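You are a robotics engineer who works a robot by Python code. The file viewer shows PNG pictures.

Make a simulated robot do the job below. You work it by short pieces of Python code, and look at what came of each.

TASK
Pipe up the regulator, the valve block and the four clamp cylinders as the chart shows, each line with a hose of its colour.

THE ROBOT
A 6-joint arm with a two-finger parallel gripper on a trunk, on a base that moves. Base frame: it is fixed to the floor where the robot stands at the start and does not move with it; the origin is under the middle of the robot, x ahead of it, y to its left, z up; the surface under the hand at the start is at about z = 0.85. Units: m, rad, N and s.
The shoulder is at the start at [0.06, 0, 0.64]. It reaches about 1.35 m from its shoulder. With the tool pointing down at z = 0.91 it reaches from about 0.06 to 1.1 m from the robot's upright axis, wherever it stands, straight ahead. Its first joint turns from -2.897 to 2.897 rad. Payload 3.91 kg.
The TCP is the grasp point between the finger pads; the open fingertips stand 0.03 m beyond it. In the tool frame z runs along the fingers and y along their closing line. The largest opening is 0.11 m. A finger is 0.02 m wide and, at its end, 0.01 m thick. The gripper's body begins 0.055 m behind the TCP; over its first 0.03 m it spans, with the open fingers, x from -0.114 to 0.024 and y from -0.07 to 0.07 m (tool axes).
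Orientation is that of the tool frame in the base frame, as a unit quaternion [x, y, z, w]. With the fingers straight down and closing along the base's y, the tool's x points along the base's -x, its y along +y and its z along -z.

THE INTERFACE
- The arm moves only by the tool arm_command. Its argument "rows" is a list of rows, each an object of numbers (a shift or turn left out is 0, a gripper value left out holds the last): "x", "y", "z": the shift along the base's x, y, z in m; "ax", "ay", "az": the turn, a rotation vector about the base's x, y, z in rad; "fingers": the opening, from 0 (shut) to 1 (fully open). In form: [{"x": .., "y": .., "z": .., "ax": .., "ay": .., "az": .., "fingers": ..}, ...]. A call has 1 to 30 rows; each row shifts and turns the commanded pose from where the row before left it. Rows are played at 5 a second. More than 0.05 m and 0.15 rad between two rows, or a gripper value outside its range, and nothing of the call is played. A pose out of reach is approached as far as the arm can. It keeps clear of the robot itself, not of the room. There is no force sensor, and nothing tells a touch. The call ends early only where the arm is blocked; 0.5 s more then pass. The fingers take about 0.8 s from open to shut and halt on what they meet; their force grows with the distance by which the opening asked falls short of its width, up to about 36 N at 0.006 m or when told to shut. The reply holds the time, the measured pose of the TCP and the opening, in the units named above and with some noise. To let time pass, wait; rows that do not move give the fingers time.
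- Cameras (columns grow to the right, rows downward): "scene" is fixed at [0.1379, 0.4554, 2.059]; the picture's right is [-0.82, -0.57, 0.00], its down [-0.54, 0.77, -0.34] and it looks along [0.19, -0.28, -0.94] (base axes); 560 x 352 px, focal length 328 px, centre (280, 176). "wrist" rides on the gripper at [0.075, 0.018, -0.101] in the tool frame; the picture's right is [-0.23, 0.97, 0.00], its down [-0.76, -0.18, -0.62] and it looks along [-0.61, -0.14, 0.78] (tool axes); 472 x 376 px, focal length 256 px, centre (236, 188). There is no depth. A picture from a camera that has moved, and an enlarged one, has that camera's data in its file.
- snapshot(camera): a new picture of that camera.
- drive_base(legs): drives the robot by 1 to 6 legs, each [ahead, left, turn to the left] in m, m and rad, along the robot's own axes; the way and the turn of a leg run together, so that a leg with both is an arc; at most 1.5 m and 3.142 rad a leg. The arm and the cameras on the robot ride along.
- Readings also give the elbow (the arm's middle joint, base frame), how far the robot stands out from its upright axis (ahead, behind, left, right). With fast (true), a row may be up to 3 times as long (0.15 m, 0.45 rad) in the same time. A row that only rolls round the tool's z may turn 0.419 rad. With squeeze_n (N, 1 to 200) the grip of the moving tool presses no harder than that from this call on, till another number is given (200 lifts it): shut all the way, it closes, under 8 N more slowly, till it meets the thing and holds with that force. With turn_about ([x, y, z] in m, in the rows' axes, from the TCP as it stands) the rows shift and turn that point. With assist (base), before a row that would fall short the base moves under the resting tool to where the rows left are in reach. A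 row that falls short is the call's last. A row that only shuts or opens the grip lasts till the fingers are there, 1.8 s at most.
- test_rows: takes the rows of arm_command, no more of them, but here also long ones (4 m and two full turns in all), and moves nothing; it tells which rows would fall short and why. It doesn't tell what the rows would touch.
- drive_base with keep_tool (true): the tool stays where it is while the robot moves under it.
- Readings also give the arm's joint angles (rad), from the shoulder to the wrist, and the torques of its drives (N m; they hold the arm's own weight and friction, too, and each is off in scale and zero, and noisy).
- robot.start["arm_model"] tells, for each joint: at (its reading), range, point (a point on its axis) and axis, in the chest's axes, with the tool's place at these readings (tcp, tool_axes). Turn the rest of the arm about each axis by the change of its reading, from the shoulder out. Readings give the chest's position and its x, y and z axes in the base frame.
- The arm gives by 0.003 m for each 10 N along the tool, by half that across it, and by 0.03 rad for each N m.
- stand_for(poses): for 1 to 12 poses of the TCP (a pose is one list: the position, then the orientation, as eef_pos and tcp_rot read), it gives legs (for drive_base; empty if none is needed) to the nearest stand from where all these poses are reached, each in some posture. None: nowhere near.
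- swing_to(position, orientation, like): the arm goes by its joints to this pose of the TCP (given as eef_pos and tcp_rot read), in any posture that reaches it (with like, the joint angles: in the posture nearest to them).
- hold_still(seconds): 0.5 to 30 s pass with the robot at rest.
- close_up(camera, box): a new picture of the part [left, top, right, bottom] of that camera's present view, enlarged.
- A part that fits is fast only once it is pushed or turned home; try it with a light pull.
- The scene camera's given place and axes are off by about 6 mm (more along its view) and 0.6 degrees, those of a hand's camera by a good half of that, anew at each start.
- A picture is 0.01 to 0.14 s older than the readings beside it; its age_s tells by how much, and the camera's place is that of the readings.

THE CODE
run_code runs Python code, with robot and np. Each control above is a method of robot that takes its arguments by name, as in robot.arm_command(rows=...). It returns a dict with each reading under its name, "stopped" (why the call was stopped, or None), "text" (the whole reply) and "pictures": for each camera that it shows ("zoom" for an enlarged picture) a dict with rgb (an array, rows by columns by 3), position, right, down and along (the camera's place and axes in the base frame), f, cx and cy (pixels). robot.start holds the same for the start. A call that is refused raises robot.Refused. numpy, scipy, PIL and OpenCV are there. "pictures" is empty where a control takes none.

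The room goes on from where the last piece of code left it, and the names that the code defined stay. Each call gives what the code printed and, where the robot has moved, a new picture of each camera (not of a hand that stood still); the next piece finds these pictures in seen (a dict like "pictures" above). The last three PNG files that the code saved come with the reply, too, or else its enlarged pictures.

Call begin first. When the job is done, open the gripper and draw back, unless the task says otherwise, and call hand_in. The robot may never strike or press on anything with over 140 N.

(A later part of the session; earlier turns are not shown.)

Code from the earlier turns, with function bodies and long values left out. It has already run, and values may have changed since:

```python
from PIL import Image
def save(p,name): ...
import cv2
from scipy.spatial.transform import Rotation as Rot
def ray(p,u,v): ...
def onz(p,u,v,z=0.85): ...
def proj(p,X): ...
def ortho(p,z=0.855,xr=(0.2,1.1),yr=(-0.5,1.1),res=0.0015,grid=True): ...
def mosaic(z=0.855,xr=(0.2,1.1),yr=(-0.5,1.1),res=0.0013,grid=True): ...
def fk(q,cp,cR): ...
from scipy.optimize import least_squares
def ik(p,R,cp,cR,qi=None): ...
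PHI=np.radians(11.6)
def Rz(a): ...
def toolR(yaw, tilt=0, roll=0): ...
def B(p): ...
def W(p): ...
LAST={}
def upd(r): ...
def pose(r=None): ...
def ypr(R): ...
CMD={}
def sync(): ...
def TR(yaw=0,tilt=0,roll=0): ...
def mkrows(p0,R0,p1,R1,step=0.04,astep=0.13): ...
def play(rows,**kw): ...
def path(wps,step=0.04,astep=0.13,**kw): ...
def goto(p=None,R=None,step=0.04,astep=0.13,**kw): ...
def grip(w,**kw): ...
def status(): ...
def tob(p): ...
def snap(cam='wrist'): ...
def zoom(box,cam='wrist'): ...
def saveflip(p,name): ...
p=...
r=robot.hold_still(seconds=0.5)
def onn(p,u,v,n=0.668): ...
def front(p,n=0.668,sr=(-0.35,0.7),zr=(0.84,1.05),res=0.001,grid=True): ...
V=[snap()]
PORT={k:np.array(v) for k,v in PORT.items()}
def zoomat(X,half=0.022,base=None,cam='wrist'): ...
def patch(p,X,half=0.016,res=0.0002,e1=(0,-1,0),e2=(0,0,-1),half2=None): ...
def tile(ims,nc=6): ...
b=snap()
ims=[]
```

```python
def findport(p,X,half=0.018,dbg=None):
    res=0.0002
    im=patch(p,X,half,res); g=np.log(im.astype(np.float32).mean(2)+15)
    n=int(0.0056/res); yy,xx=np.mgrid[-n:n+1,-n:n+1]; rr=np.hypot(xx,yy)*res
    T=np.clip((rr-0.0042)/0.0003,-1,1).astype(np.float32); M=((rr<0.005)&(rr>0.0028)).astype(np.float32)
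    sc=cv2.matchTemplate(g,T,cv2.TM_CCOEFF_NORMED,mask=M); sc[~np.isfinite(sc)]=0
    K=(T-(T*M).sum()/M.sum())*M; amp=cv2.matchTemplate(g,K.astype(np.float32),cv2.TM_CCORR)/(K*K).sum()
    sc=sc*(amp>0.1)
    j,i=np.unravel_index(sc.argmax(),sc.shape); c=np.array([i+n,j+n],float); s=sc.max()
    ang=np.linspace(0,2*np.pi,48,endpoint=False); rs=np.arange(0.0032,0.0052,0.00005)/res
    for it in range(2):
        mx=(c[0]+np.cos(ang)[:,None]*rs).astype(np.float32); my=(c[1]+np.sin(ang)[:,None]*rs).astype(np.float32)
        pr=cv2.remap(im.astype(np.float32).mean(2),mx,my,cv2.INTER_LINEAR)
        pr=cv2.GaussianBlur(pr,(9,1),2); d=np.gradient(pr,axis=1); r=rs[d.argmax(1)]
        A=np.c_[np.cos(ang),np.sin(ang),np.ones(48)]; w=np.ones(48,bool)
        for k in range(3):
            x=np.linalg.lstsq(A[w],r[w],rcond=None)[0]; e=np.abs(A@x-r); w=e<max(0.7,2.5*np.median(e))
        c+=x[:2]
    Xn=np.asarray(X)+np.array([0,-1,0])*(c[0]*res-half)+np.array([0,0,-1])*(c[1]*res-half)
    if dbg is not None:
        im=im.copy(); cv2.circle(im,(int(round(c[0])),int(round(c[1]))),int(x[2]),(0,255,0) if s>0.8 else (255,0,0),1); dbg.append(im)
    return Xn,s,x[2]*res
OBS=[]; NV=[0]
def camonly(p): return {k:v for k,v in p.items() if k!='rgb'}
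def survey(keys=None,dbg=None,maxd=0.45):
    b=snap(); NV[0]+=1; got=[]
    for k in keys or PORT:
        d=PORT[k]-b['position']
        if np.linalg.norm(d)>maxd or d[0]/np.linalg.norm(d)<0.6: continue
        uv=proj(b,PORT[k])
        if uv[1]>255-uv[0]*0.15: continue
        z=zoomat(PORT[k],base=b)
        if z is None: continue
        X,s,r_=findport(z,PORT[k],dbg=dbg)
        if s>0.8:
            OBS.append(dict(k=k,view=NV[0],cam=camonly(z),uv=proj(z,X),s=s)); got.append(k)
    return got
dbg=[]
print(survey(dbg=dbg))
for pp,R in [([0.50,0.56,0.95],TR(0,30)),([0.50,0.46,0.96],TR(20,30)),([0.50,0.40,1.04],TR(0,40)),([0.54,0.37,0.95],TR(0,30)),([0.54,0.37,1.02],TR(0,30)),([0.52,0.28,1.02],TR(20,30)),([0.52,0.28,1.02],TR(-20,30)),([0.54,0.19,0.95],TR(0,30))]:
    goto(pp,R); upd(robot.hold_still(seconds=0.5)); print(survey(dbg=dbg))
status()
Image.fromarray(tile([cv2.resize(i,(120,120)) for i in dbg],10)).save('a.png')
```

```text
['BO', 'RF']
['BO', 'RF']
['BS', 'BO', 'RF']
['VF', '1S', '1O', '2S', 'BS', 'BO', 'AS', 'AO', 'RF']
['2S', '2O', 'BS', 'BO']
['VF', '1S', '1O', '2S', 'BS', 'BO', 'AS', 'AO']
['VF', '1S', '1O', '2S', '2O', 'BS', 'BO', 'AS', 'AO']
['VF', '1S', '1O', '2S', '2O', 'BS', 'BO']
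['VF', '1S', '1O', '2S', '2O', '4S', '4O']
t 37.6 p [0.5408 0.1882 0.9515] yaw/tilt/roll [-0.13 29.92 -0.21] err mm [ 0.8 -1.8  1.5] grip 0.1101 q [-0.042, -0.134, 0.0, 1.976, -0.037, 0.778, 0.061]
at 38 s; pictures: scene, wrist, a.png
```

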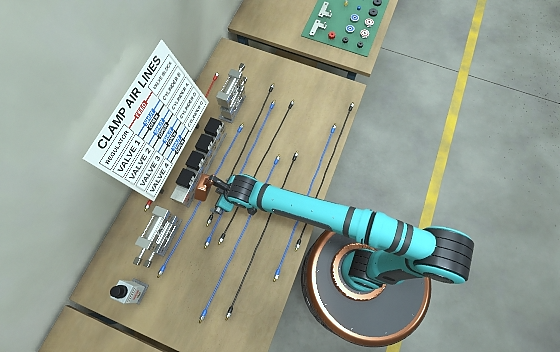

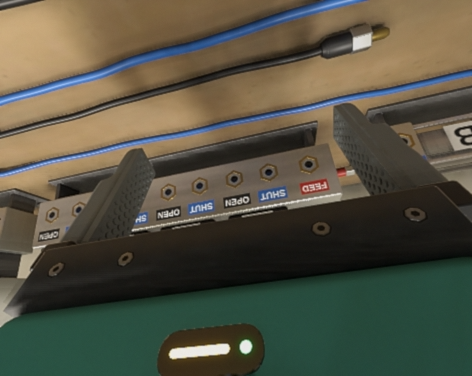

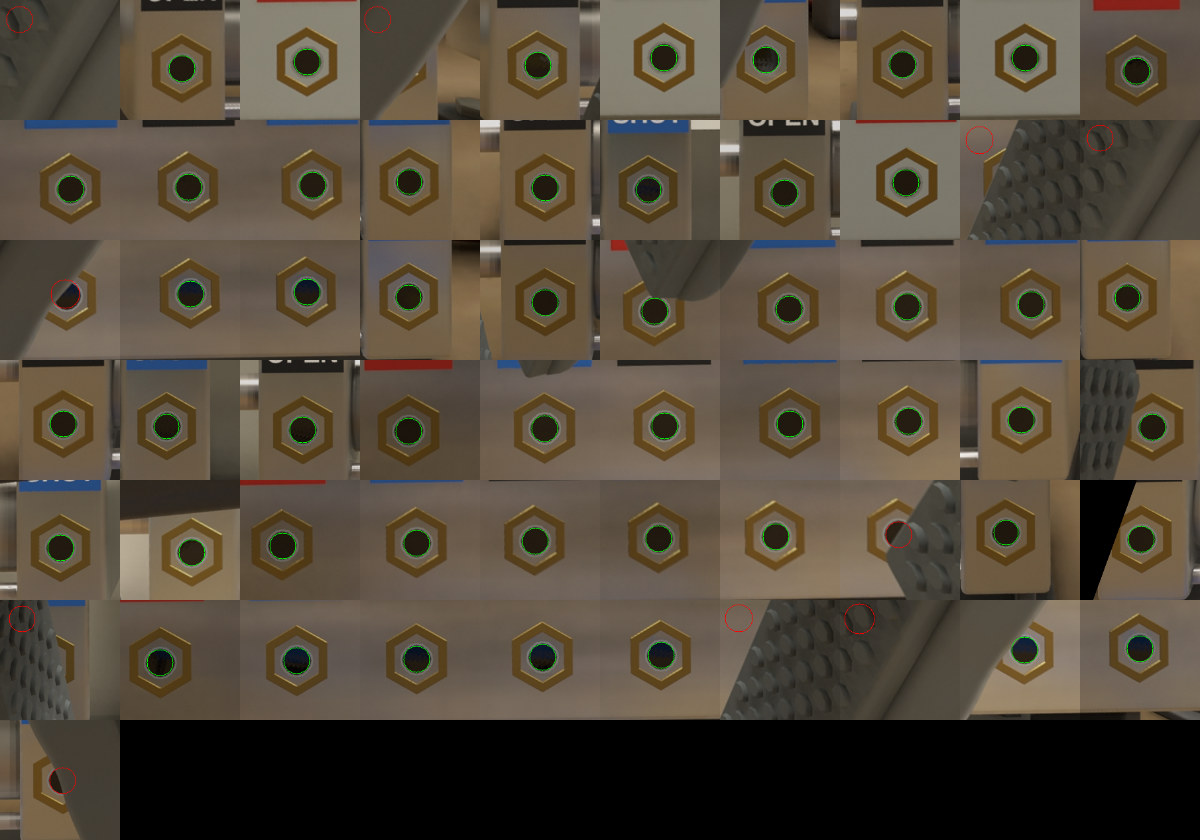

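```python
dbg=[]
for pp,R in [([0.54,0.10,1.0],TR(0,10)),([0.54,0.05,0.95],TR(0,30)),([0.52,0.0,1.0],TR(25,25)),([0.52,-0.05,1.02],TR(-20,30)),([0.54,-0.12,0.96],TR(0,30)),([0.54,-0.19,1.03],TR(0,30)),([0.52,-0.25,1.03],TR(20,35)),([0.54,-0.2,0.96],TR(0,25)),([0.50,-0.12,1.06],TR(0,35,15)),([0.50,-0.05,1.06],TR(0,35,-15))]:
    goto(pp,R); upd(robot.hold_still(seconds=0.5)); print(survey(dbg=dbg))
status()
def corr(c,x):
    C=np.c_[c['right'],c['down'],c['along']]
    C2=C@Rot.from_rotvec(x[3:6]).as_matrix()
    q=dict(c); q['position']=c['position']+C@x[:3]; q['right'],q['down'],q['along']=C2.T
    if len(x)>6: q['f']=c['f']*(1+x[6])
    return q
KEYS=list(PORT)
def resid(x,nc=6):
    out=[]
    for o in OBS:
        c=corr(o['cam'],x[:nc]); X=x[nc+3*KEYS.index(o['k']):][:3]
        d=(X-c['position'])@c['along']
        out+=list((proj(c,X)-o['uv'])/c['f']*d*1000)
    return np.r_[out,x[:3]/0.004*0.3,x[3:6]/0.007*0.3]
for nc in (7,6):
    x0=np.r_[np.zeros(nc),np.concatenate([PORT[k] for k in KEYS])]
    s=least_squares(resid,x0,args=(nc,),loss='soft_l1',f_scale=0.5,x_scale=0.001)
    print(s.x[:3]*1000,np.degrees(s.x[3:6]),s.x[6],np.sqrt(np.mean(s.fun[:-6]**2)))
for i,k in enumerate(KEYS): print(k,s.x[6+3*i:9+3*i].round(4),sum(o['k']==k for o in OBS))
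e=s.fun[:-6].reshape(-1,2)
for v in range(1,NV[0]+1):
    m=[o['view']==v for o in OBS]; print(v,e[m].mean(0).round(2),e[m].std(0).round(2))
```

```text
['1O', '2S', '2O', '3S', '3O', '4S']
['VF', '2S', '2O', '3S', '3O', '4S', '4O']
['1S', '1O', '2S', '2O', '3S', '3O', '4S', 'DS', 'CS']
['2O', '3S', '3O', '4S', '4O']
['3S', '4O']
['3O', '4S', '4O', 'CS']
['3O', '4S']
['4S', 'DS']
['2S', '2O', '3S', '3O', '4S', '4O', 'CS']
['2S', '2O', '3S', '3O', '4S', '4O', 'CS']
t 56.7 p [ 0.5002 -0.049   1.0622] yaw/tilt/roll [ -0.04  34.99 -14.9 ] err mm [0.2 1.  2.2] grip 0.1101 q [0.368, -0.192, 0.0, 1.855, 0.012, 0.82, -0.457]
[-2.47369377  7.61978824  1.51821806] [-0.31172266  0.52314901  0.1409226 ] -0.008082983788466364 0.5927524163210647
[-2.32593876  8.30234003 -0.49603971] [-0.20447494  0.50540624  0.14416508] 0.6648546147253829 0.5939540131574756
VF [0.6649 0.2422 0.9019] 6
1S [0.6663 0.2021 0.9018] 6
1O [0.6672 0.1662 0.9018] 7
2S [0.6684 0.1281 0.9018] 11
2O [0.6694 0.092  0.9018] 10
3S [0.6702 0.054  0.9017] 7
3O [0.6706 0.0178 0.9019] 8
4S [ 0.6714 -0.0201  0.9021] 10
4O [ 0.6721 -0.0564  0.9025] 7
BS [0.6631 0.3302 0.8979] 6
BO [0.6601 0.4383 0.8979] 8
AS [0.6628 0.3298 0.9825] 3
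AO [0.6598 0.4379 0.9827] 3
DS [ 0.6746 -0.1413  0.8974] 2
DO [ 0.6331 -0.2309  0.906 ] 0
CS [ 0.6758 -0.1423  0.9825] 4
CO [ 0.6737 -0.2528  0.9715] 0
RF [0.655  0.594  0.9023] 4
1 [0.14 0.33] [0.03 0.09]
2 [-0.31 -0.23] [0.07 0.07]
3 [-0.69 -0.48] [0.56 0.19]
4 [0.5  0.72] [0.16 0.19]
5 [ 0.28 -1.24] [0.28 0.07]
6 [-0.31  0.13] [0.22 0.25]
7 [0.13 0.2 ] [0.13 0.21]
8 [-1.17 -0.51] [0.12 0.24]
9 [ 0.28 -0.76] [0.49 0.09]
10 [-1.25 -0.12] [0.37 0.08]
11 [0.3  0.65] [0.26 0.18]
12 [-0.25  0.34] [0.14 0.25]
13 [0.75 0.73] [0.11 0.18]
14 [-0.6  -0.57] [0.16 0.1 ]
15 [-0.17  0.03] [0.12 0.08]
16 [ 0.05 -0.51] [0.16 0.04]
17 [-0.55  0.18] [0.55 0.36]
18 [ 0.07 -0.04] [0.09 0.13]
19 [ 0.52 -0.7 ] [0.26 0.21]
at 57 s; pictures: scene, wrist, 278_zoom.png, 279_zoom.png, 280_zoom.png
```

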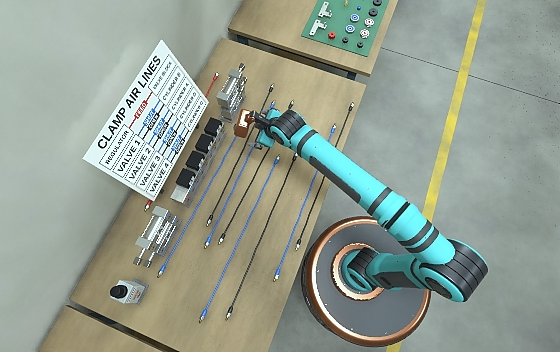

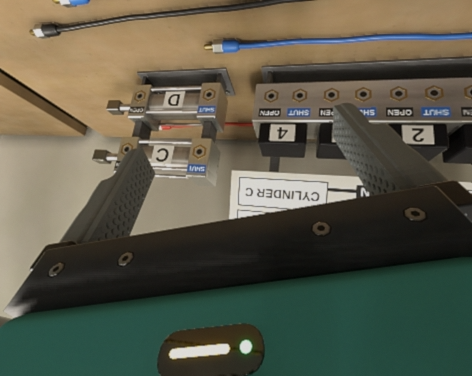

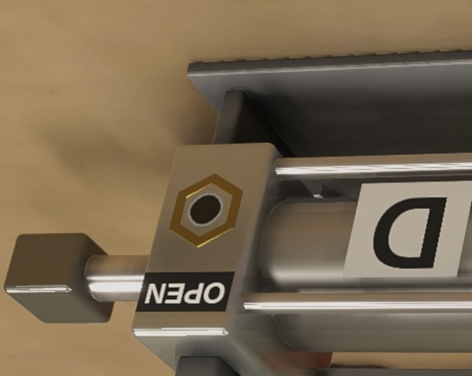

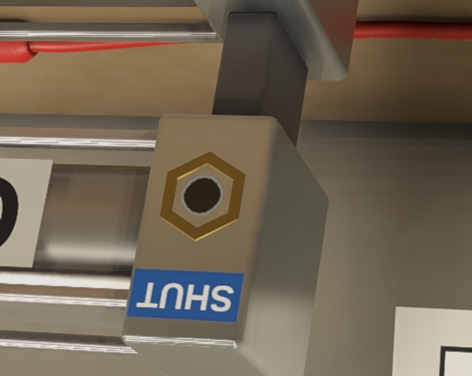

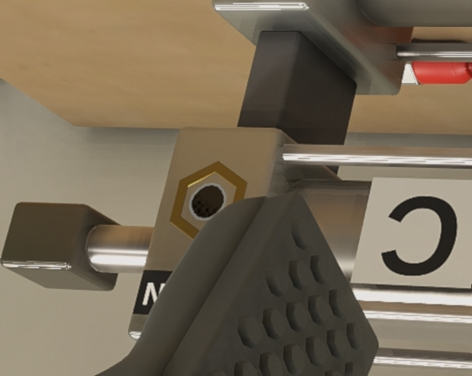

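```python
for i,k in enumerate(KEYS):
    if k not in('DO','CO'): PORT[k]=s.x[6+3*i:9+3*i].copy()
XC=s.x[:6].copy()
PORT['DO']=PORT['DS']+[0.002,-0.108,0]; PORT['CO']=PORT['CS']+[0.002,-0.108,0]
goto([0.45,-0.40,1.0],TR(0,0))
FP=[]
for w in (0.09,0.05,0.02):
    grip(w); upd(robot.hold_still(seconds=0.5)); p=zoom([130,70,360,250]); FP.append((LAST['grip_width'],p,pose()))
    print(LAST['grip_width'])
Image.fromarray(tile([f[1]['rgb'][::-1,::-1] for f in FP],3)).save('a.png')
p=zoom([200,20,330,130],'scene'); save(p,'b.png')
```

```text
0.09
0.0498
0.02
at 63 s; pictures: scene, wrist, a.png, b.png
```

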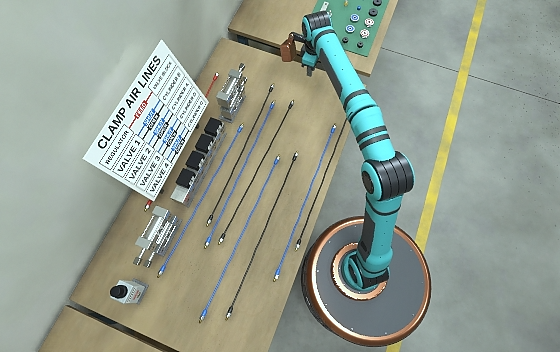

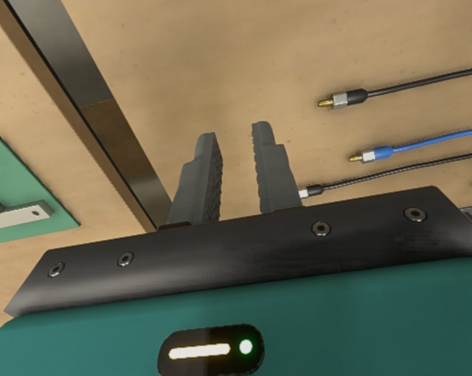

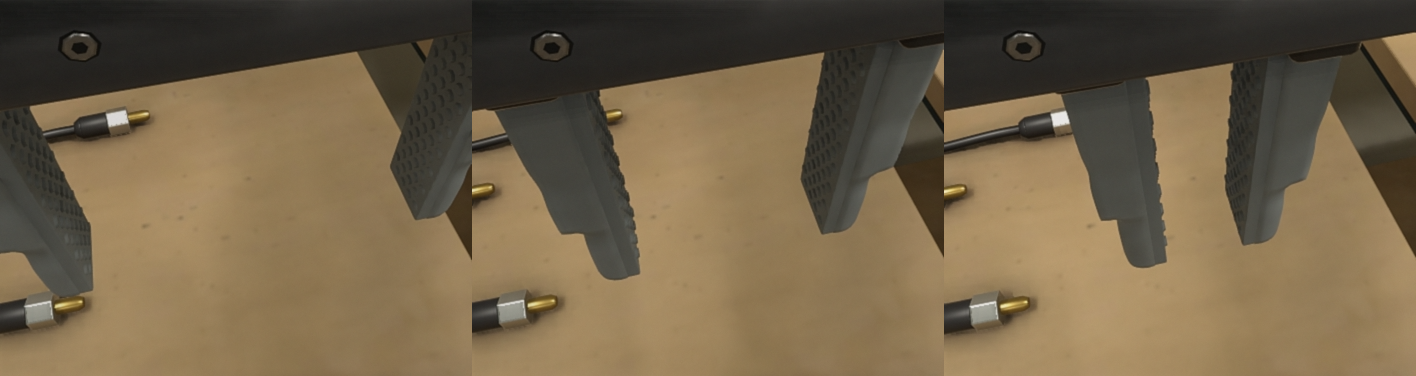

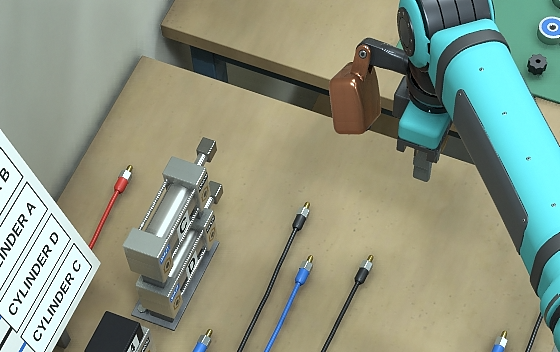

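```python
def totool(p,ps):
    t,R=ps; q=dict(p); q['position']=R.T@(p['position']-t)
    for k in('right','down','along'): q[k]=R.T@p[k]
    return q
print(camonly(totool(FP[0][1],FP[0][2])))
FZ=[]; ims=[]
for w in (0.10,0.06,0.02):
    grip(w); upd(robot.hold_still(seconds=0.5)); w=LAST['grip_width']; t,R=pose(); b=snap()
    for sg in (1,-1):
        z=zoomat(t+R@[0,sg*w/2,0.03],half=0.01,base=b); zt=totool(z,(t,R)); im=z['rgb'].copy()
        for x in (0.01,-0.01):
            uv=proj(zt,[x,sg*w/2,0.03]); cv2.circle(im,tuple(np.round(uv).astype(int)),3,(255,0,0),1)
            print(w,sg,x,uv.round(1))
        FZ.append((w,sg,zt)); ims.append(im)
Image.fromarray(tile([ims[i] for i in (0,2,4,1,3,5)],3)).save('a.png')
```

```text
{'position': array([ 0.07653352,  0.01557617, -0.10164479]), 'right': array([-2.26139097e-01,  9.74026283e-01,  4.46794878e-04]), 'down': array([-0.76033831, -0.17630821, -0.62524959]), 'along': array([-0.60900035, -0.14170808,  0.78036131]), 'f': 525.1, 'cx': 217.5, 'cy': 245.5, 'age_s': 0.044}
0.0996 1 0.01 [234.9  88.5]
0.0996 1 -0.01 [238.4 279.8]
0.0996 -1 0.01 [196.2 106.2]
0.0996 -1 -0.01 [275.4 262.6]
0.0595 1 0.01 [225.1  93.6]
0.0595 1 -0.01 [248.2 277.6]
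0.0595 -1 0.01 [200.8 102.2]
0.0595 -1 -0.01 [269.3 266.8]
0.0197 1 0.01 [214.2  97.8]
0.0197 1 -0.01 [252.8 272.1]
0.0197 -1 0.01 [209.9 101.3]
0.0197 -1 -0.01 [263.2 269.4]
at 67 s; pictures: scene, wrist, a.png
```

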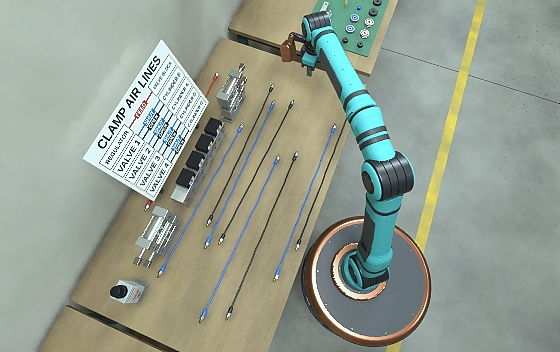

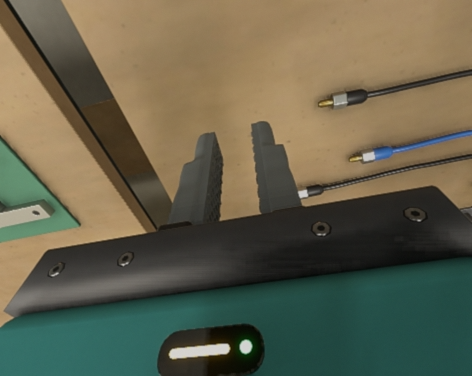

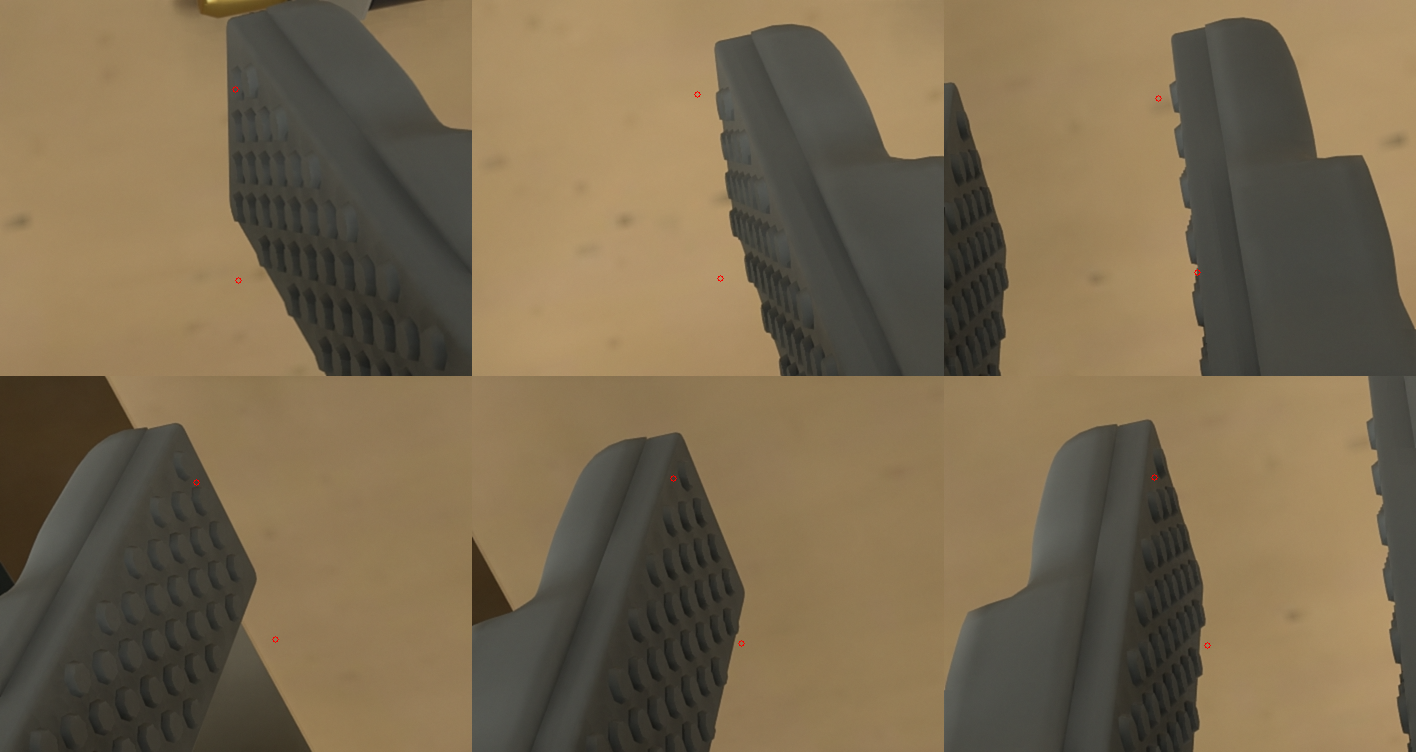

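```python
FO=[(0,1,(227,17)),(0,-1,(231,214)),(2,1,(243,42)),(4,1,(227,35)),(1,1,(181,47)),(1,-1,(257,203)),(3,1,(208,56)),(3,-1,(273,218)),(5,1,(207,43)),(5,-1,(259,209))]
def fres(x,e):
    out=[]
    for i,sx,uv in FO:
        w,sg,zt=FZ[i]; c=corr(zt,x); X=np.array([sx*(0.01+e[1]),sg*(w/2+e[0]),0.03+e[2]])
        out+=list((proj(c,X)-np.array(uv)-0.5)/c['f']*((X-c['position'])@c['along'])*1000)
    return np.array(out)
goto([0.52,-0.22,1.0],TR(0,25)); grip(0.11)
for pp,R in [([0.52,-0.22,1.0],TR(0,25)),([0.54,-0.25,1.04],TR(0,35)),([0.52,-0.30,1.04],TR(15,35)),([0.52,-0.16,1.04],TR(-20,35)),([0.54,-0.24,0.95],TR(0,35))]:
    goto(pp,R); upd(robot.hold_still(seconds=0.5)); print(survey(['DS','DO','CS','CO','4O']))
def solve():
    nv=NV[0]
    def res2(x):
        xc=x[:6]; e=x[6:9]; P=x[9:9+54].reshape(-1,3); Vv=x[63:].reshape(-1,6); out=[]
        for o in OBS:
            c=corr(o['cam'],xc+Vv[o['view']-1]); X=P[KEYS.index(o['k'])]
            out+=list((proj(c,X)-o['uv'])/c['f']*((X-c['position'])@c['along'])*1000/0.1)
        return np.r_[out,fres(xc,e)/0.15,xc[:3]/0.004,xc[3:]/0.007,(e-[0.0005,0,0])/0.0005,(Vv[:,:3]/0.0005).ravel(),(Vv[:,3:]/0.0012).ravel()]
    x0=np.r_[XC,np.zeros(3),np.concatenate([PORT[k] for k in KEYS]),np.zeros(6*nv)]
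    return least_squares(res2,x0,loss='soft_l1',f_scale=2,x_scale=0.001,max_nfev=15)
s=solve()
print(s.x[:3]*1000,np.degrees(s.x[3:6]),s.x[6:9]*1000, fres(s.x[:6],s.x[6:9]).round(2))
for i,k in enumerate(KEYS): print(k,s.x[9+3*i:12+3*i].round(4),sum(o['k']==k for o in OBS))
Vv=s.x[63:].reshape(-1,6); print(Vv.std(0)*1000, np.std(s.fun[:2*len(OBS)])*0.1)
Image.fromarray(np.zeros((8,8,3),np.uint8)).save('a.png')
```

```text
['DS', 'DO']
['DS', 'DO', 'CO', '4O']
['DS', 'DO', 'CO', '4O']
['DS', 'DO', 'CS', 'CO', '4O']
['DO', '4O']
[-1.13522098  6.64787469 -1.00930476] [-0.20931077  0.34280406  0.11399076] [ 0.45040743 -0.35089625 -2.17787646] [ 1.55  0.48  1.47 -0.12 -0.83 -1.16 -0.5   0.07  1.02  0.3   1.21  0.28
 -1.06 -1.14 -0.98 -1.05  0.02 -0.04 -0.03  0.07]
VF [0.6644 0.2426 0.9009] 6
1S [0.6654 0.2026 0.9009] 6
1O [0.6663 0.1666 0.9009] 7
2S [0.6673 0.1286 0.9009] 11
2O [0.6682 0.0925 0.9009] 10
3S [0.669  0.0545 0.901 ] 7
3O [0.6698 0.0185 0.901 ] 8
4S [ 0.6708 -0.0195  0.901 ] 10
4O [ 0.6717 -0.0555  0.9011] 11
BS [0.6622 0.3307 0.8968] 6
BO [0.6594 0.4387 0.8968] 8
AS [0.662  0.3306 0.9819] 3
AO [0.6592 0.4387 0.9819] 3
DS [ 0.6739 -0.1414  0.897 ] 6
DO [ 0.6767 -0.2494  0.8969] 5
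CS [ 0.6739 -0.1414  0.9819] 5
CO [ 0.6765 -0.2494  0.982 ] 3
RF [0.6551 0.5947 0.901 ] 4
[0.52120178 0.40932128 0.42443667 0.4571212  0.47658009 0.72063915] 0.019559804734566755
at 77 s; pictures: scene, wrist, a.png
```

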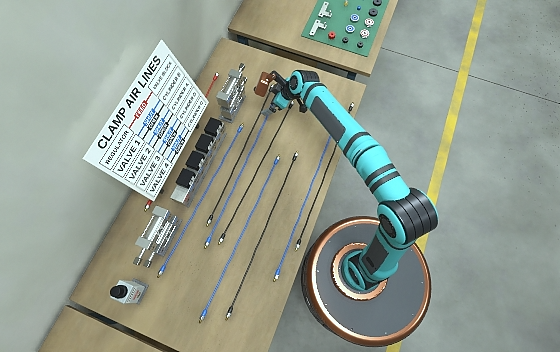

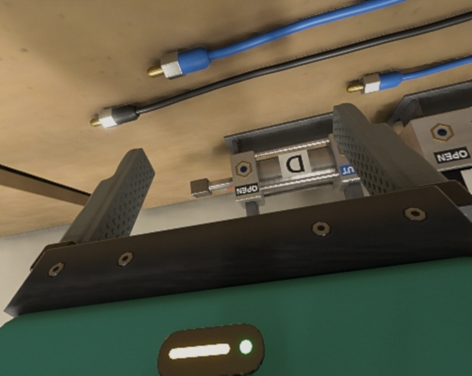

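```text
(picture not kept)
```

```python
for w,sg,zt in FZ: print(w,(zt['position']*1000).round(2),zt['along'].round(4))
for f in FP: print((totool(f[1],f[2])['position']*1000).round(2))
st=robot.start; pw=st['pictures']['wrist']; R=Rot.from_quat(st['tcp_rot']).as_matrix(); print(R.T@(pw['position']-st['eef_pos']),R.T@pw['along'])
goto([0.5,-0.24,0.98])
for i in range(4):
    r=play([{'z':0.003*(-1)**i}]); pw=r['pictures']['wrist']; R=Rot.from_quat(r['tcp_rot']).as_matrix()
    print('move',(R.T@(pw['position']-r['eef_pos'])*1000).round(2),(R.T@pw['along']).round(4),r['eef_pos'],pw['position'])
    r=robot.hold_still(seconds=0.5); pw=robot.snapshot(camera='wrist')['pictures']['wrist']
    print('hold',(R.T@(pw['position']-r['eef_pos'])*1000).round(2),(R.T@pw['along']).round(4),r['eef_pos'],pw['position'])
    r=robot.hold_still(seconds=2); pw=robot.snapshot(camera='wrist')['pictures']['wrist']
    print('hold',(R.T@(pw['position']-r['eef_pos'])*1000).round(2),(R.T@pw['along']).round(4),r['eef_pos'],pw['position'])
```

```text
0.0996 [  76.17   16.22 -100.46] [-0.6064 -0.1414  0.7825]
0.0996 [  76.17   16.22 -100.46] [-0.6064 -0.1414  0.7825]
0.0595 [  73.99   17.91 -100.57] [-0.6056 -0.1405  0.7832]
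0.0595 [  73.99   17.91 -100.57] [-0.6056 -0.1405  0.7832]
0.0197 [  75.72   18.04 -101.39] [-0.6054 -0.1428  0.783 ]
0.0197 [  75.72   18.04 -101.39] [-0.6054 -0.1428  0.783 ]
[  76.53   15.58 -101.64]
[  76.97   15.57 -101.42]
[  77.64   15.3  -101.41]
[ 0.07539888  0.01710112 -0.100617  ] [-0.60393247 -0.14256753  0.78422586]
Traceback (most recent call last):
  File "code18", line 7, in <module>
    r=play([{'z':0.003*(-1)**i}]); pw=r['pictures']['wrist']; R=Rot.from_quat(r['tcp_rot']).as_matrix()
                                      ~~~~~~~~~~~~~^^^^^^^^^
KeyError: 'wrist'
at 78 s; pictures: scene, wrist
```

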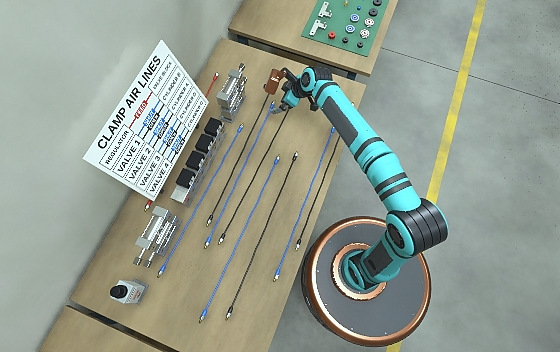

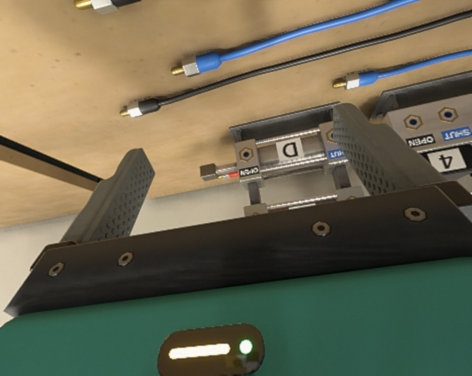

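```python
for i,k in enumerate(KEYS): PORT[k]=s.x[9+3*i:12+3*i].copy()
XC=s.x[:6].copy()
CT=[zt for _,_,zt in FZ[::2]]+[totool(f[1],f[2]) for f in FP]
def pnp(obs,prior,sp=0.002,sr=0.003):
    def f(x):
        out=[]
        for o in obs:
            c=corr(prior(o['cam']),x); X=PORT[o['k']]
            out+=list((proj(c,X)-o['uv'])/c['f']*((X-c['position'])@c['along'])*1000/0.05)
        return np.r_[out,x[:3]/sp,x[3:]/sr]
    s_=least_squares(f,np.zeros(6),x_scale=0.001); return corr(prior(obs[0]['cam']),s_.x),s_.x
goto([0.55,0.07,0.96],TR(0,35))
LOG=[]
for d in ([0,0,0],[0,0,0.002],[0,0,0.002],[0,0,-0.002],[0,0,-0.002],[0,0.002,0],[0,-0.002,0],[0.002,0,0],[-0.002,0,0],[0,0,0.02],[0,0,-0.02],[0,0.04,0],[0,-0.04,0],[0.03,0,0],[-0.03,0,0],[0,0.0005,0],[0,0.0005,0],[0,0,0.0005],[0,0,0.0005]):
    goto(CMD['p']+d); upd(robot.hold_still(seconds=0.5)); n0=len(OBS); g=survey(KEYS[:9])
    CT.append(totool(OBS[-1]['cam'],pose()))
    c,x=pnp(OBS[n0:],lambda c:corr(c,XC))
    C=np.c_[c['right'],c['down'],c['along']]
    LOG.append((CMD['p'].copy(),CMD['R'].copy(),c,pose()))
    # look point 0.15 ahead
    lp=c['position']+C@[0,-0.035,0.15]
    print(d,len(g),'true-cmd',((lp-CMD['p'])*1000).round(2),'meas-cmd',((pose()[0]-CMD['p'])*1000).round(2))
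print(np.mean([c['position'] for c in CT],0),np.std([c['position'] for c in CT],0))
Image.fromarray(np.zeros((8,8,3),np.uint8)).save('a.png')
```

```text
[0, 0, 0] 7 true-cmd [ 12.52   2.04 -25.16] meas-cmd [-1.66  1.3   5.6 ]
[0, 0, 0.002] 7 true-cmd [ 11.24   1.96 -25.4 ] meas-cmd [-2.68  1.3   5.3 ]
[0, 0, 0.002] 7 true-cmd [ 10.86   2.29 -25.58] meas-cmd [-1.78  1.22  5.  ]
[0, 0, -0.002] 7 true-cmd [ 11.59   2.28 -25.31] meas-cmd [-0.8   1.53  5.9 ]
[0, 0, -0.002] 7 true-cmd [ 11.14   1.89 -25.16] meas-cmd [-2.63  0.58  4.8 ]
[0, 0.002, 0] 6 true-cmd [ 10.96   1.99 -25.81] meas-cmd [-2.26  0.85  4.7 ]
[0, -0.002, 0] 7 true-cmd [ 11.11   1.87 -25.66] meas-cmd [-2.06  0.36  5.1 ]
[0.002, 0, 0] 7 true-cmd [ 11.04   2.02 -25.96] meas-cmd [-1.54  1.68  5.2 ]
[-0.002, 0, 0] 7 true-cmd [ 11.72   1.93 -26.15] meas-cmd [-1.43  1.45  4.3 ]
[0, 0, 0.02] 7 true-cmd [ 12.91   2.37 -24.54] meas-cmd [-0.29  2.04  6.9 ]
[0, 0, -0.02] 7 true-cmd [ 12.1    1.57 -25.98] meas-cmd [-0.94  1.35  5.  ]
[0, 0.04, 0] 6 true-cmd [ 11.08   1.91 -26.63] meas-cmd [-2.52  1.39  4.9 ]
[0, -0.04, 0] 6 true-cmd [ 10.73   2.56 -28.11] meas-cmd [-2.51  1.67  1.9 ]
[0.03, 0, 0] 7 true-cmd [  9.67   3.18 -26.27] meas-cmd [-4.38  1.92  5.4 ]
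[-0.03, 0, 0] 6 true-cmd [  9.11   1.84 -26.08] meas-cmd [-3.59  0.88  3.6 ]
[0, 0.0005, 0] 7 true-cmd [  9.97   1.08 -25.44] meas-cmd [-2.86  0.94  4.3 ]
[0, 0.0005, 0] 7 true-cmd [ 10.59   1.3  -25.64] meas-cmd [-2.33  0.03  4.2 ]
[0, 0, 0.0005] 7 true-cmd [ 11.11   1.88 -25.5 ] meas-cmd [-2.42  1.07  5.  ]
[0, 0, 0.0005] 7 true-cmd [ 11.1   1.9 -26. ] meas-cmd [-2.42  1.07  4.5 ]
[ 0.07588063  0.01724008 -0.10112345] [0.00086482 0.00095166 0.00072996]
at 102 s; pictures: scene, wrist, a.png
```

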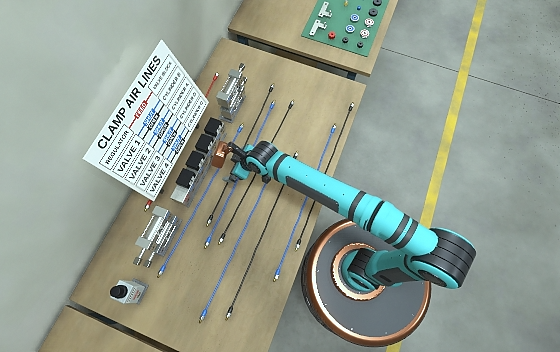

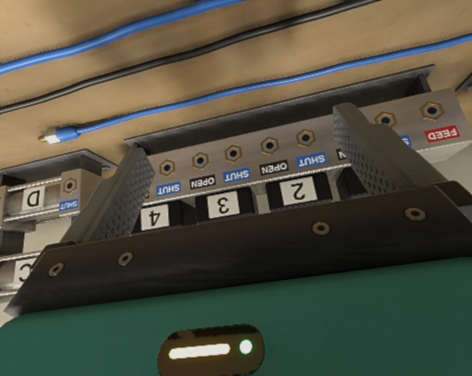

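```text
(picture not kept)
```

```python
Cm=Rot.from_matrix([np.c_[c['right'],c['down'],c['along']] for c in CT]).mean().as_matrix()
Pm=np.mean([c['position'] for c in CT],0)
FZ=[(w,sg,dict(zt,position=Pm,right=Cm[:,0],down=Cm[:,1],along=Cm[:,2])) for w,sg,zt in FZ]
OBS_all=OBS; vmax=25
OBS=[o for o in OBS_all if o['view']<=vmax]; NV[0]=vmax
s=solve()
print(s.x[:3]*1000,np.degrees(s.x[3:6]),s.x[6:9]*1000, fres(s.x[:6],s.x[6:9]).round(2))
XC=s.x[:6].copy()
for i,k in enumerate(KEYS): PORT[k]=s.x[9+3*i:12+3*i].copy()
CAMT=corr(dict(position=Pm,right=Cm[:,0],down=Cm[:,1],along=Cm[:,2]),XC); print(CAMT)
a=np.polyfit([PORT[k][1] for k in KEYS[:9]],[PORT[k][0] for k in KEYS[:9]],1)[0]; dphi=-np.arctan(a); print(np.degrees(dphi))
Rd=Rz(dphi); PHI+=dphi; RB=Rz(PHI)
for k in KEYS: PORT[k]=PORT[k]@Rd; print(k,PORT[k].round(4))
OBS=[]; NV[0]=0
sync()
def snap(cam='wrist'):
    p=tob(robot.snapshot(camera=cam)['pictures'][cam]); return corr(p,XC) if cam=='wrist' else corr(p,XS)
def zoom(box,cam='wrist'):
    p=tob(robot.close_up(camera=cam,box=[int(b) for b in box])['pictures']['zoom']); return corr(p,XC) if cam=='wrist' else corr(p,XS)
XS=np.zeros(6)
goto([0.5,-0.40,1.03],TR(0,20)); goto([0.62,-0.46,1.08],TR(40,20)); status()
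```

```text
[-0.5940106   6.29974137 -1.10687644] [-0.18031292  0.30380933  0.10007697] [ 0.71769948 -0.24098049 -1.40312411] [ 0.09  0.16  0.03 -0.37 -0.11  0.03 -0.02 -0.03 -0.2  -0.09  0.03 -0.05
  0.01 -0.06  0.08 -0.03  0.03 -0.03  0.03  0.21]
{'position': array([ 0.0718859 ,  0.01570202, -0.10591315]), 'right': array([-0.22554028,  0.97422465, -0.00423157]), 'down': array([-0.75976301, -0.17860633, -0.62518793]), 'along': array([-0.60982928, -0.13779007,  0.78046278])}
1.3623221838264312
VF [0.6698 0.2272 0.9004]
1S [0.6698 0.1871 0.9005]
1O [0.6698 0.1511 0.9005]
2S [0.6699 0.1131 0.9005]
2O [0.6699 0.077  0.9005]
3S [0.6698 0.039  0.9005]
3O [0.6698 0.003  0.9006]
4S [ 0.6698 -0.035   0.9006]
4O [ 0.6698 -0.071   0.9007]
BS [0.6696 0.3152 0.8964]
BO [0.6695 0.4233 0.8963]
AS [0.6695 0.3153 0.9815]
AO [0.6693 0.4233 0.9814]
DS [ 0.6699 -0.1569  0.8967]
DO [ 0.6701 -0.2648  0.8966]
CS [ 0.6698 -0.1569  0.9816]
CO [ 0.67   -0.2648  0.9816]
RF [0.669  0.5794 0.9004]
t 107.2 p [ 0.6193 -0.4625  1.0817] yaw/tilt/roll [39.84 19.89 -0.1 ] err mm [-0.7 -2.5  1.7] grip 0.1102 q [0.796, 0.686, 0.0, 0.578, 0.361, 1.834, -1.415]
at 107 s; pictures: scene, wrist
```

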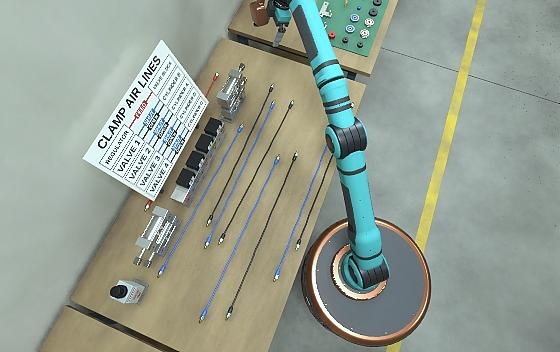

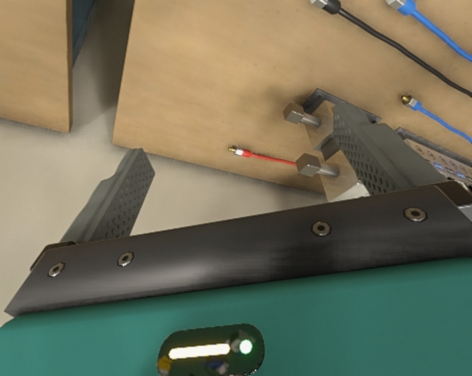

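```python
b=snap('scene'); dbg=[]; SO=[]
for k in KEYS:
    z=zoomat(PORT[k],half=0.03,base=b,cam='scene'); dbg.append(patch(z,PORT[k],half=0.06,res=0.0006))
Image.fromarray(tile(dbg,6)).save('a.png')
goto([0.5,-0.35,1.08],TR(40,20))
r=upd(robot.drive_base(legs=[[0,0,0.025],[0.0,-0.30,0]])); sync(); status(); print(B(list(r['robot x, y, heading'][:2])+[0]),r['robot x, y, heading'][2],PHI)
goto([0.76,-0.47,1.03],TR(88,30)); status()
saveflip(zoom([150,60,360,230]),'b.png')
```

```text
t 111.4 p [ 0.5142 -0.6306  1.0821] yaw/tilt/roll [41.64 19.98 -0.21] err mm [0. 0. 0.] grip 0.1102 q [0.81, 0.286, 0.0, 1.216, 0.347, 1.614, -1.513]
[-0.12645626 -0.1280988   0.        ] 0.231 0.2262352008120729
t 113.6 p [ 0.7592 -0.4673  1.0275] yaw/tilt/roll [87.98 29.98  0.09] err mm [-0.8  2.7 -2.5] grip 0.1102 q [0.497, 0.635, 0.0, 0.796, 0.494, 1.913, -1.909]
at 114 s; pictures: scene, wrist, a.png, b.png
```

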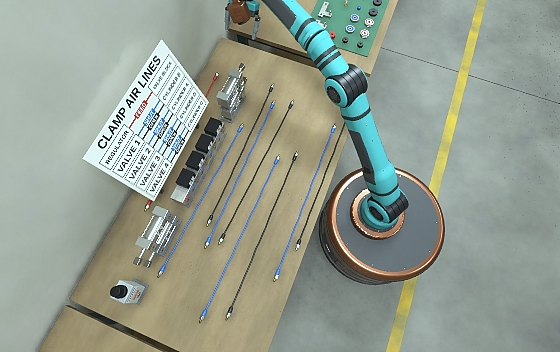

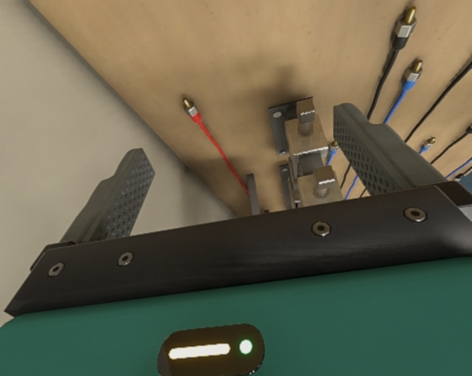

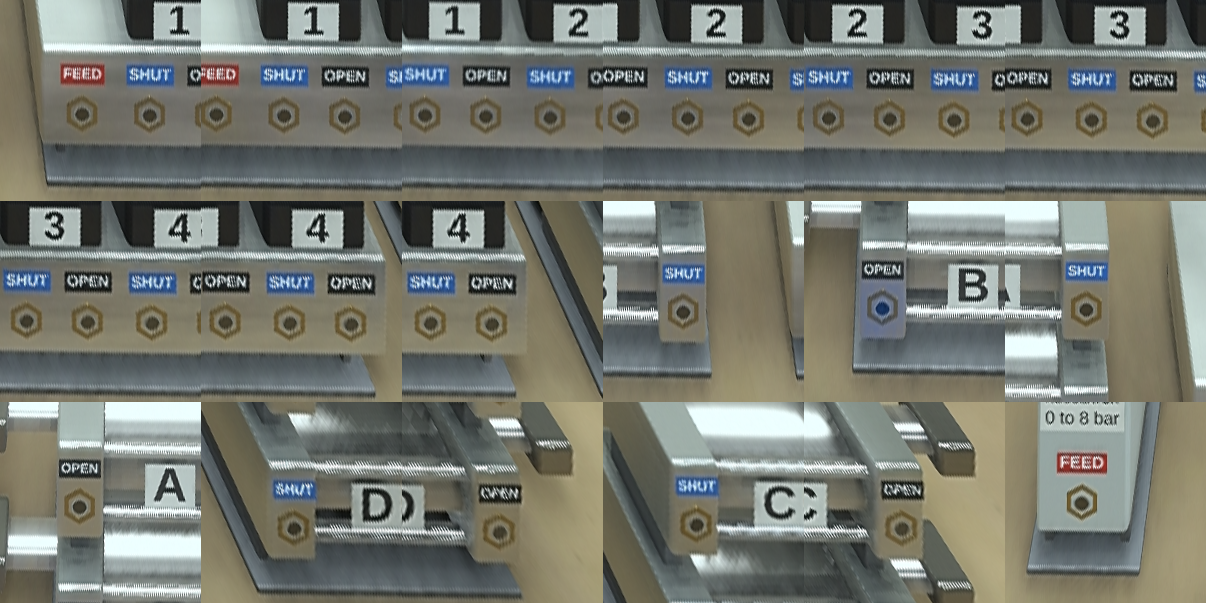

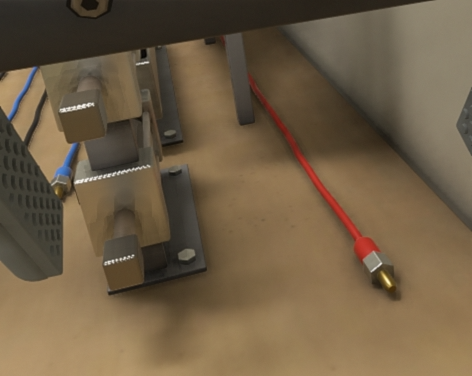

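```python
b=snap('scene'); SO=[]; dbg=[]
for k in KEYS:
    z=zoomat(PORT[k],half=0.03,base=b,cam='scene'); X0=PORT[k]+[0,0.009,-0.009]
    im=patch(z,X0,half=0.012,res=0.0002); g=cv2.GaussianBlur(im.astype(np.float32).mean(2),(0,0),8)-cv2.GaussianBlur(im.astype(np.float32).mean(2),(0,0),22)
    g[:15]=g[-15:]=g[:,:15]=g[:,-15:]=0
    j,i=np.unravel_index(g.argmin(),g.shape); X=X0+[0,0.012-i*0.0002,0.012-j*0.0002]
    im=im.copy(); cv2.circle(im,(int(i),int(j)),3,(0,255,0),1); dbg.append(im); SO.append((k,camonly(z),proj(z,X)))
def f(x): return np.r_[np.concatenate([(proj(corr(c,x),PORT[k])-uv)/c['f']*1.2/0.0004 for k,c,uv in SO]),x[:3]/0.006,x[3:]/0.01]
s_=least_squares(f,np.zeros(6),x_scale=0.001,loss='soft_l1'); print(s_.x,(s_.fun[:-6]*0.4).round(1)); XS=s_.x
Image.fromarray(tile(dbg,9)).save('a.png')
SC=snap('scene')
wv=snap()
def tri(pu):
    A=np.zeros((3,3)); b_=np.zeros(3)
    for p,uv in pu:
        o,d=ray(p,*uv); M=np.eye(3)-np.outer(d,d); A+=M; b_+=M@o
    X=np.linalg.solve(A,b_); return X,[np.linalg.norm(np.cross(X-ray(p,*uv)[0],ray(p,*uv)[1])) for p,uv in pu]
def topview(z=0.857,nr=(0.15,0.95),sr=(-0.55,0.75),res=0.0012,grid=True):
    base=snap('scene')
    xs=np.arange(nr[1],nr[0],-res); ys=np.arange(sr[1],sr[0],-res)
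    Y,X=np.meshgrid(ys,xs); P=np.stack([X,Y,np.full_like(X,z)],-1)
    im=ortho(base,z,nr,sr,res,False)
    uv=proj(base,P); u0,v0=np.maximum(uv.reshape(-1,2).min(0),0); u1,v1=np.minimum(uv.reshape(-1,2).max(0),[560,352])
    for l in np.arange(u0,u1,136):
        for t in np.arange(v0,v1,84):
            l_=min(l,560-140); t_=min(t,352-88)
            if not((uv[...,0]>l_)&(uv[...,0]<l_+140)&(uv[...,1]>t_)&(uv[...,1]<t_+88)).any(): continue
            p=zoom([l_,t_,l_+140,t_+88],'scene')
            u=proj(p,P); m=(u[...,0]>2)&(u[...,0]<558)&(u[...,1]>2)&(u[...,1]<350)
            im[m]=ortho(p,z,nr,sr,res,False)[m]
    if grid:
        for x in np.arange(np.ceil(nr[0]*10)/10,nr[1],0.1):
            r_=int((nr[1]-x)/res); im[r_:r_+1,::6]=(255,255,0); cv2.putText(im,'%.1f'%x,(2,r_-2),0,0.4,(255,0,0),1)
        for y in np.arange(np.ceil(sr[0]*10)/10,sr[1],0.1):
            c=int((sr[1]-y)/res); im[::6,c:c+1]=(255,255,0); cv2.putText(im,'%.1f'%y,(c+2,12),0,0.4,(255,0,0),1)
    return im
Image.fromarray(topview()).save('b.png')
save(wv,'c.png')
```

```text
[ 0.0015892  -0.00294157  0.00888078  0.00821739 -0.00133785 -0.00418251] [-0.  -0.1 -0.1 -0.1  0.  -0.1 -0.1 -0.2 -0.1 -0.1 -0.  -0.1  0.1 -0.2
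  0.   0.1  0.1 -0.1 -0.1  0.   0.1  0.2 -0.   0.   0.   0.1  0.   0.2
  0.  -0.1 -0.   0.3 -0.1  0.2  0.1  0. ]
at 114 s; pictures: a.png, b.png, c.png
```

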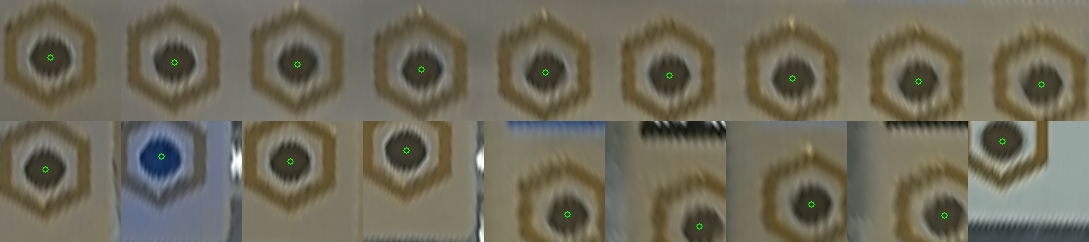

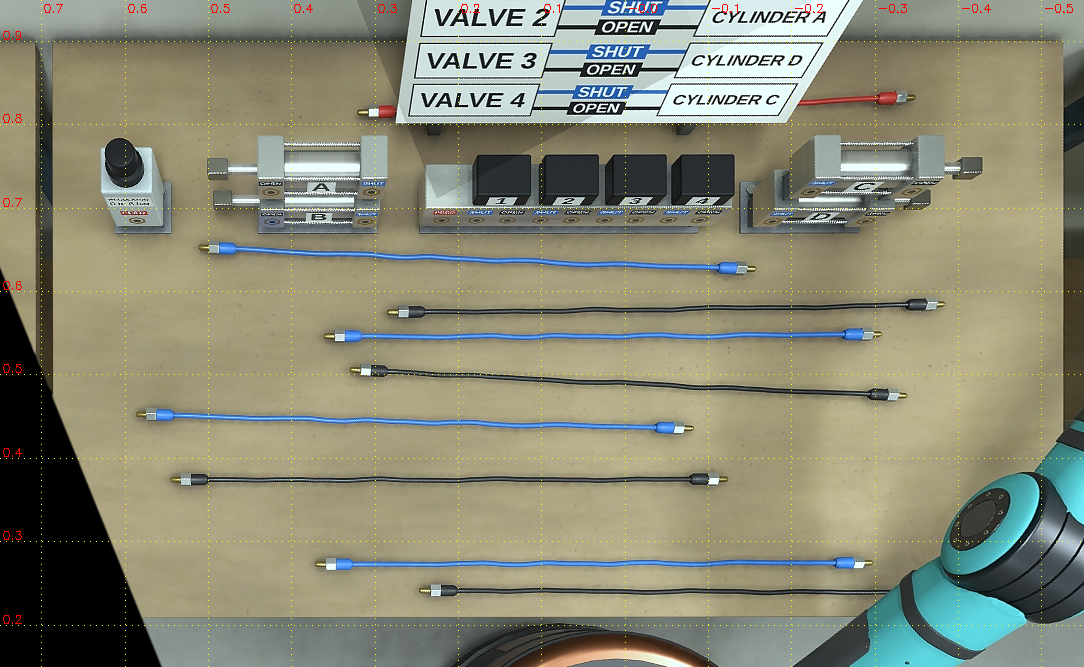

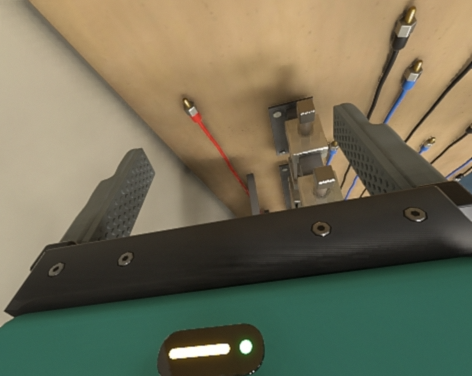

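```python
import time
goto([0.60,-0.45,1.05],TR(45,20)); goto([0.62,-0.37,1.08],TR(0,0)) if False else None
goto([0.55,-0.375,1.0],TR(0,0)); goto([0.56,-0.375,0.94],TR(0,0))
X0=np.array([0.584,-0.36,0.857])
z1=zoomat(X0,half=0.03)
goto([0.56,-0.375,0.92],TR(0,35)); z2=zoomat(X0,half=0.03)
goto([0.56,-0.375,0.98],TR(0,0)); goto([0.60,-0.39,0.99],TR(-20,-5));z3=zoomat(X0,half=0.03)
Image.fromarray(tile([cv2.resize(z['rgb'],None,fx=1,fy=1) for z in (z1,z2,z3)],3)).save('a.png')
def gridp(im,half,half2,res,step=0.005):
    im=im.copy()
    for a in np.arange(-0.1,0.1001,step):
        c=int(round((a+half)/res)); r_=int(round((a+half2)/res)); col=(0,255,0) if abs(a)<1e-6 else (255,255,0)
        if 0<=c<im.shape[1]: im[::8,c]=col; cv2.putText(im,'%d'%round(a*1000),(c+1,10),0,0.3,(255,0,0),1)
        if 0<=r_<im.shape[0]: im[r_,::8]=col; cv2.putText(im,'%d'%round(a*1000),(1,r_-1),0,0.3,(255,0,0),1)
    return im
Image.fromarray(tile([gridp(patch(z,X0,0.04,0.0001,(0,-1,0),(-1,0,0),0.015),0.04,0.015,0.0001) for z in (z1,z2,z3)],1)).save('b.png')
for z in (z1,z2,z3): print(z['position']-X0)
```

```text
[-0.09584088  0.00238314  0.18769069]
[-0.14309634  0.00198874  0.109311  ]
[-0.03548243  0.00450988  0.24510559]
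at 123 s; pictures: scene, wrist, a.png, b.png
```

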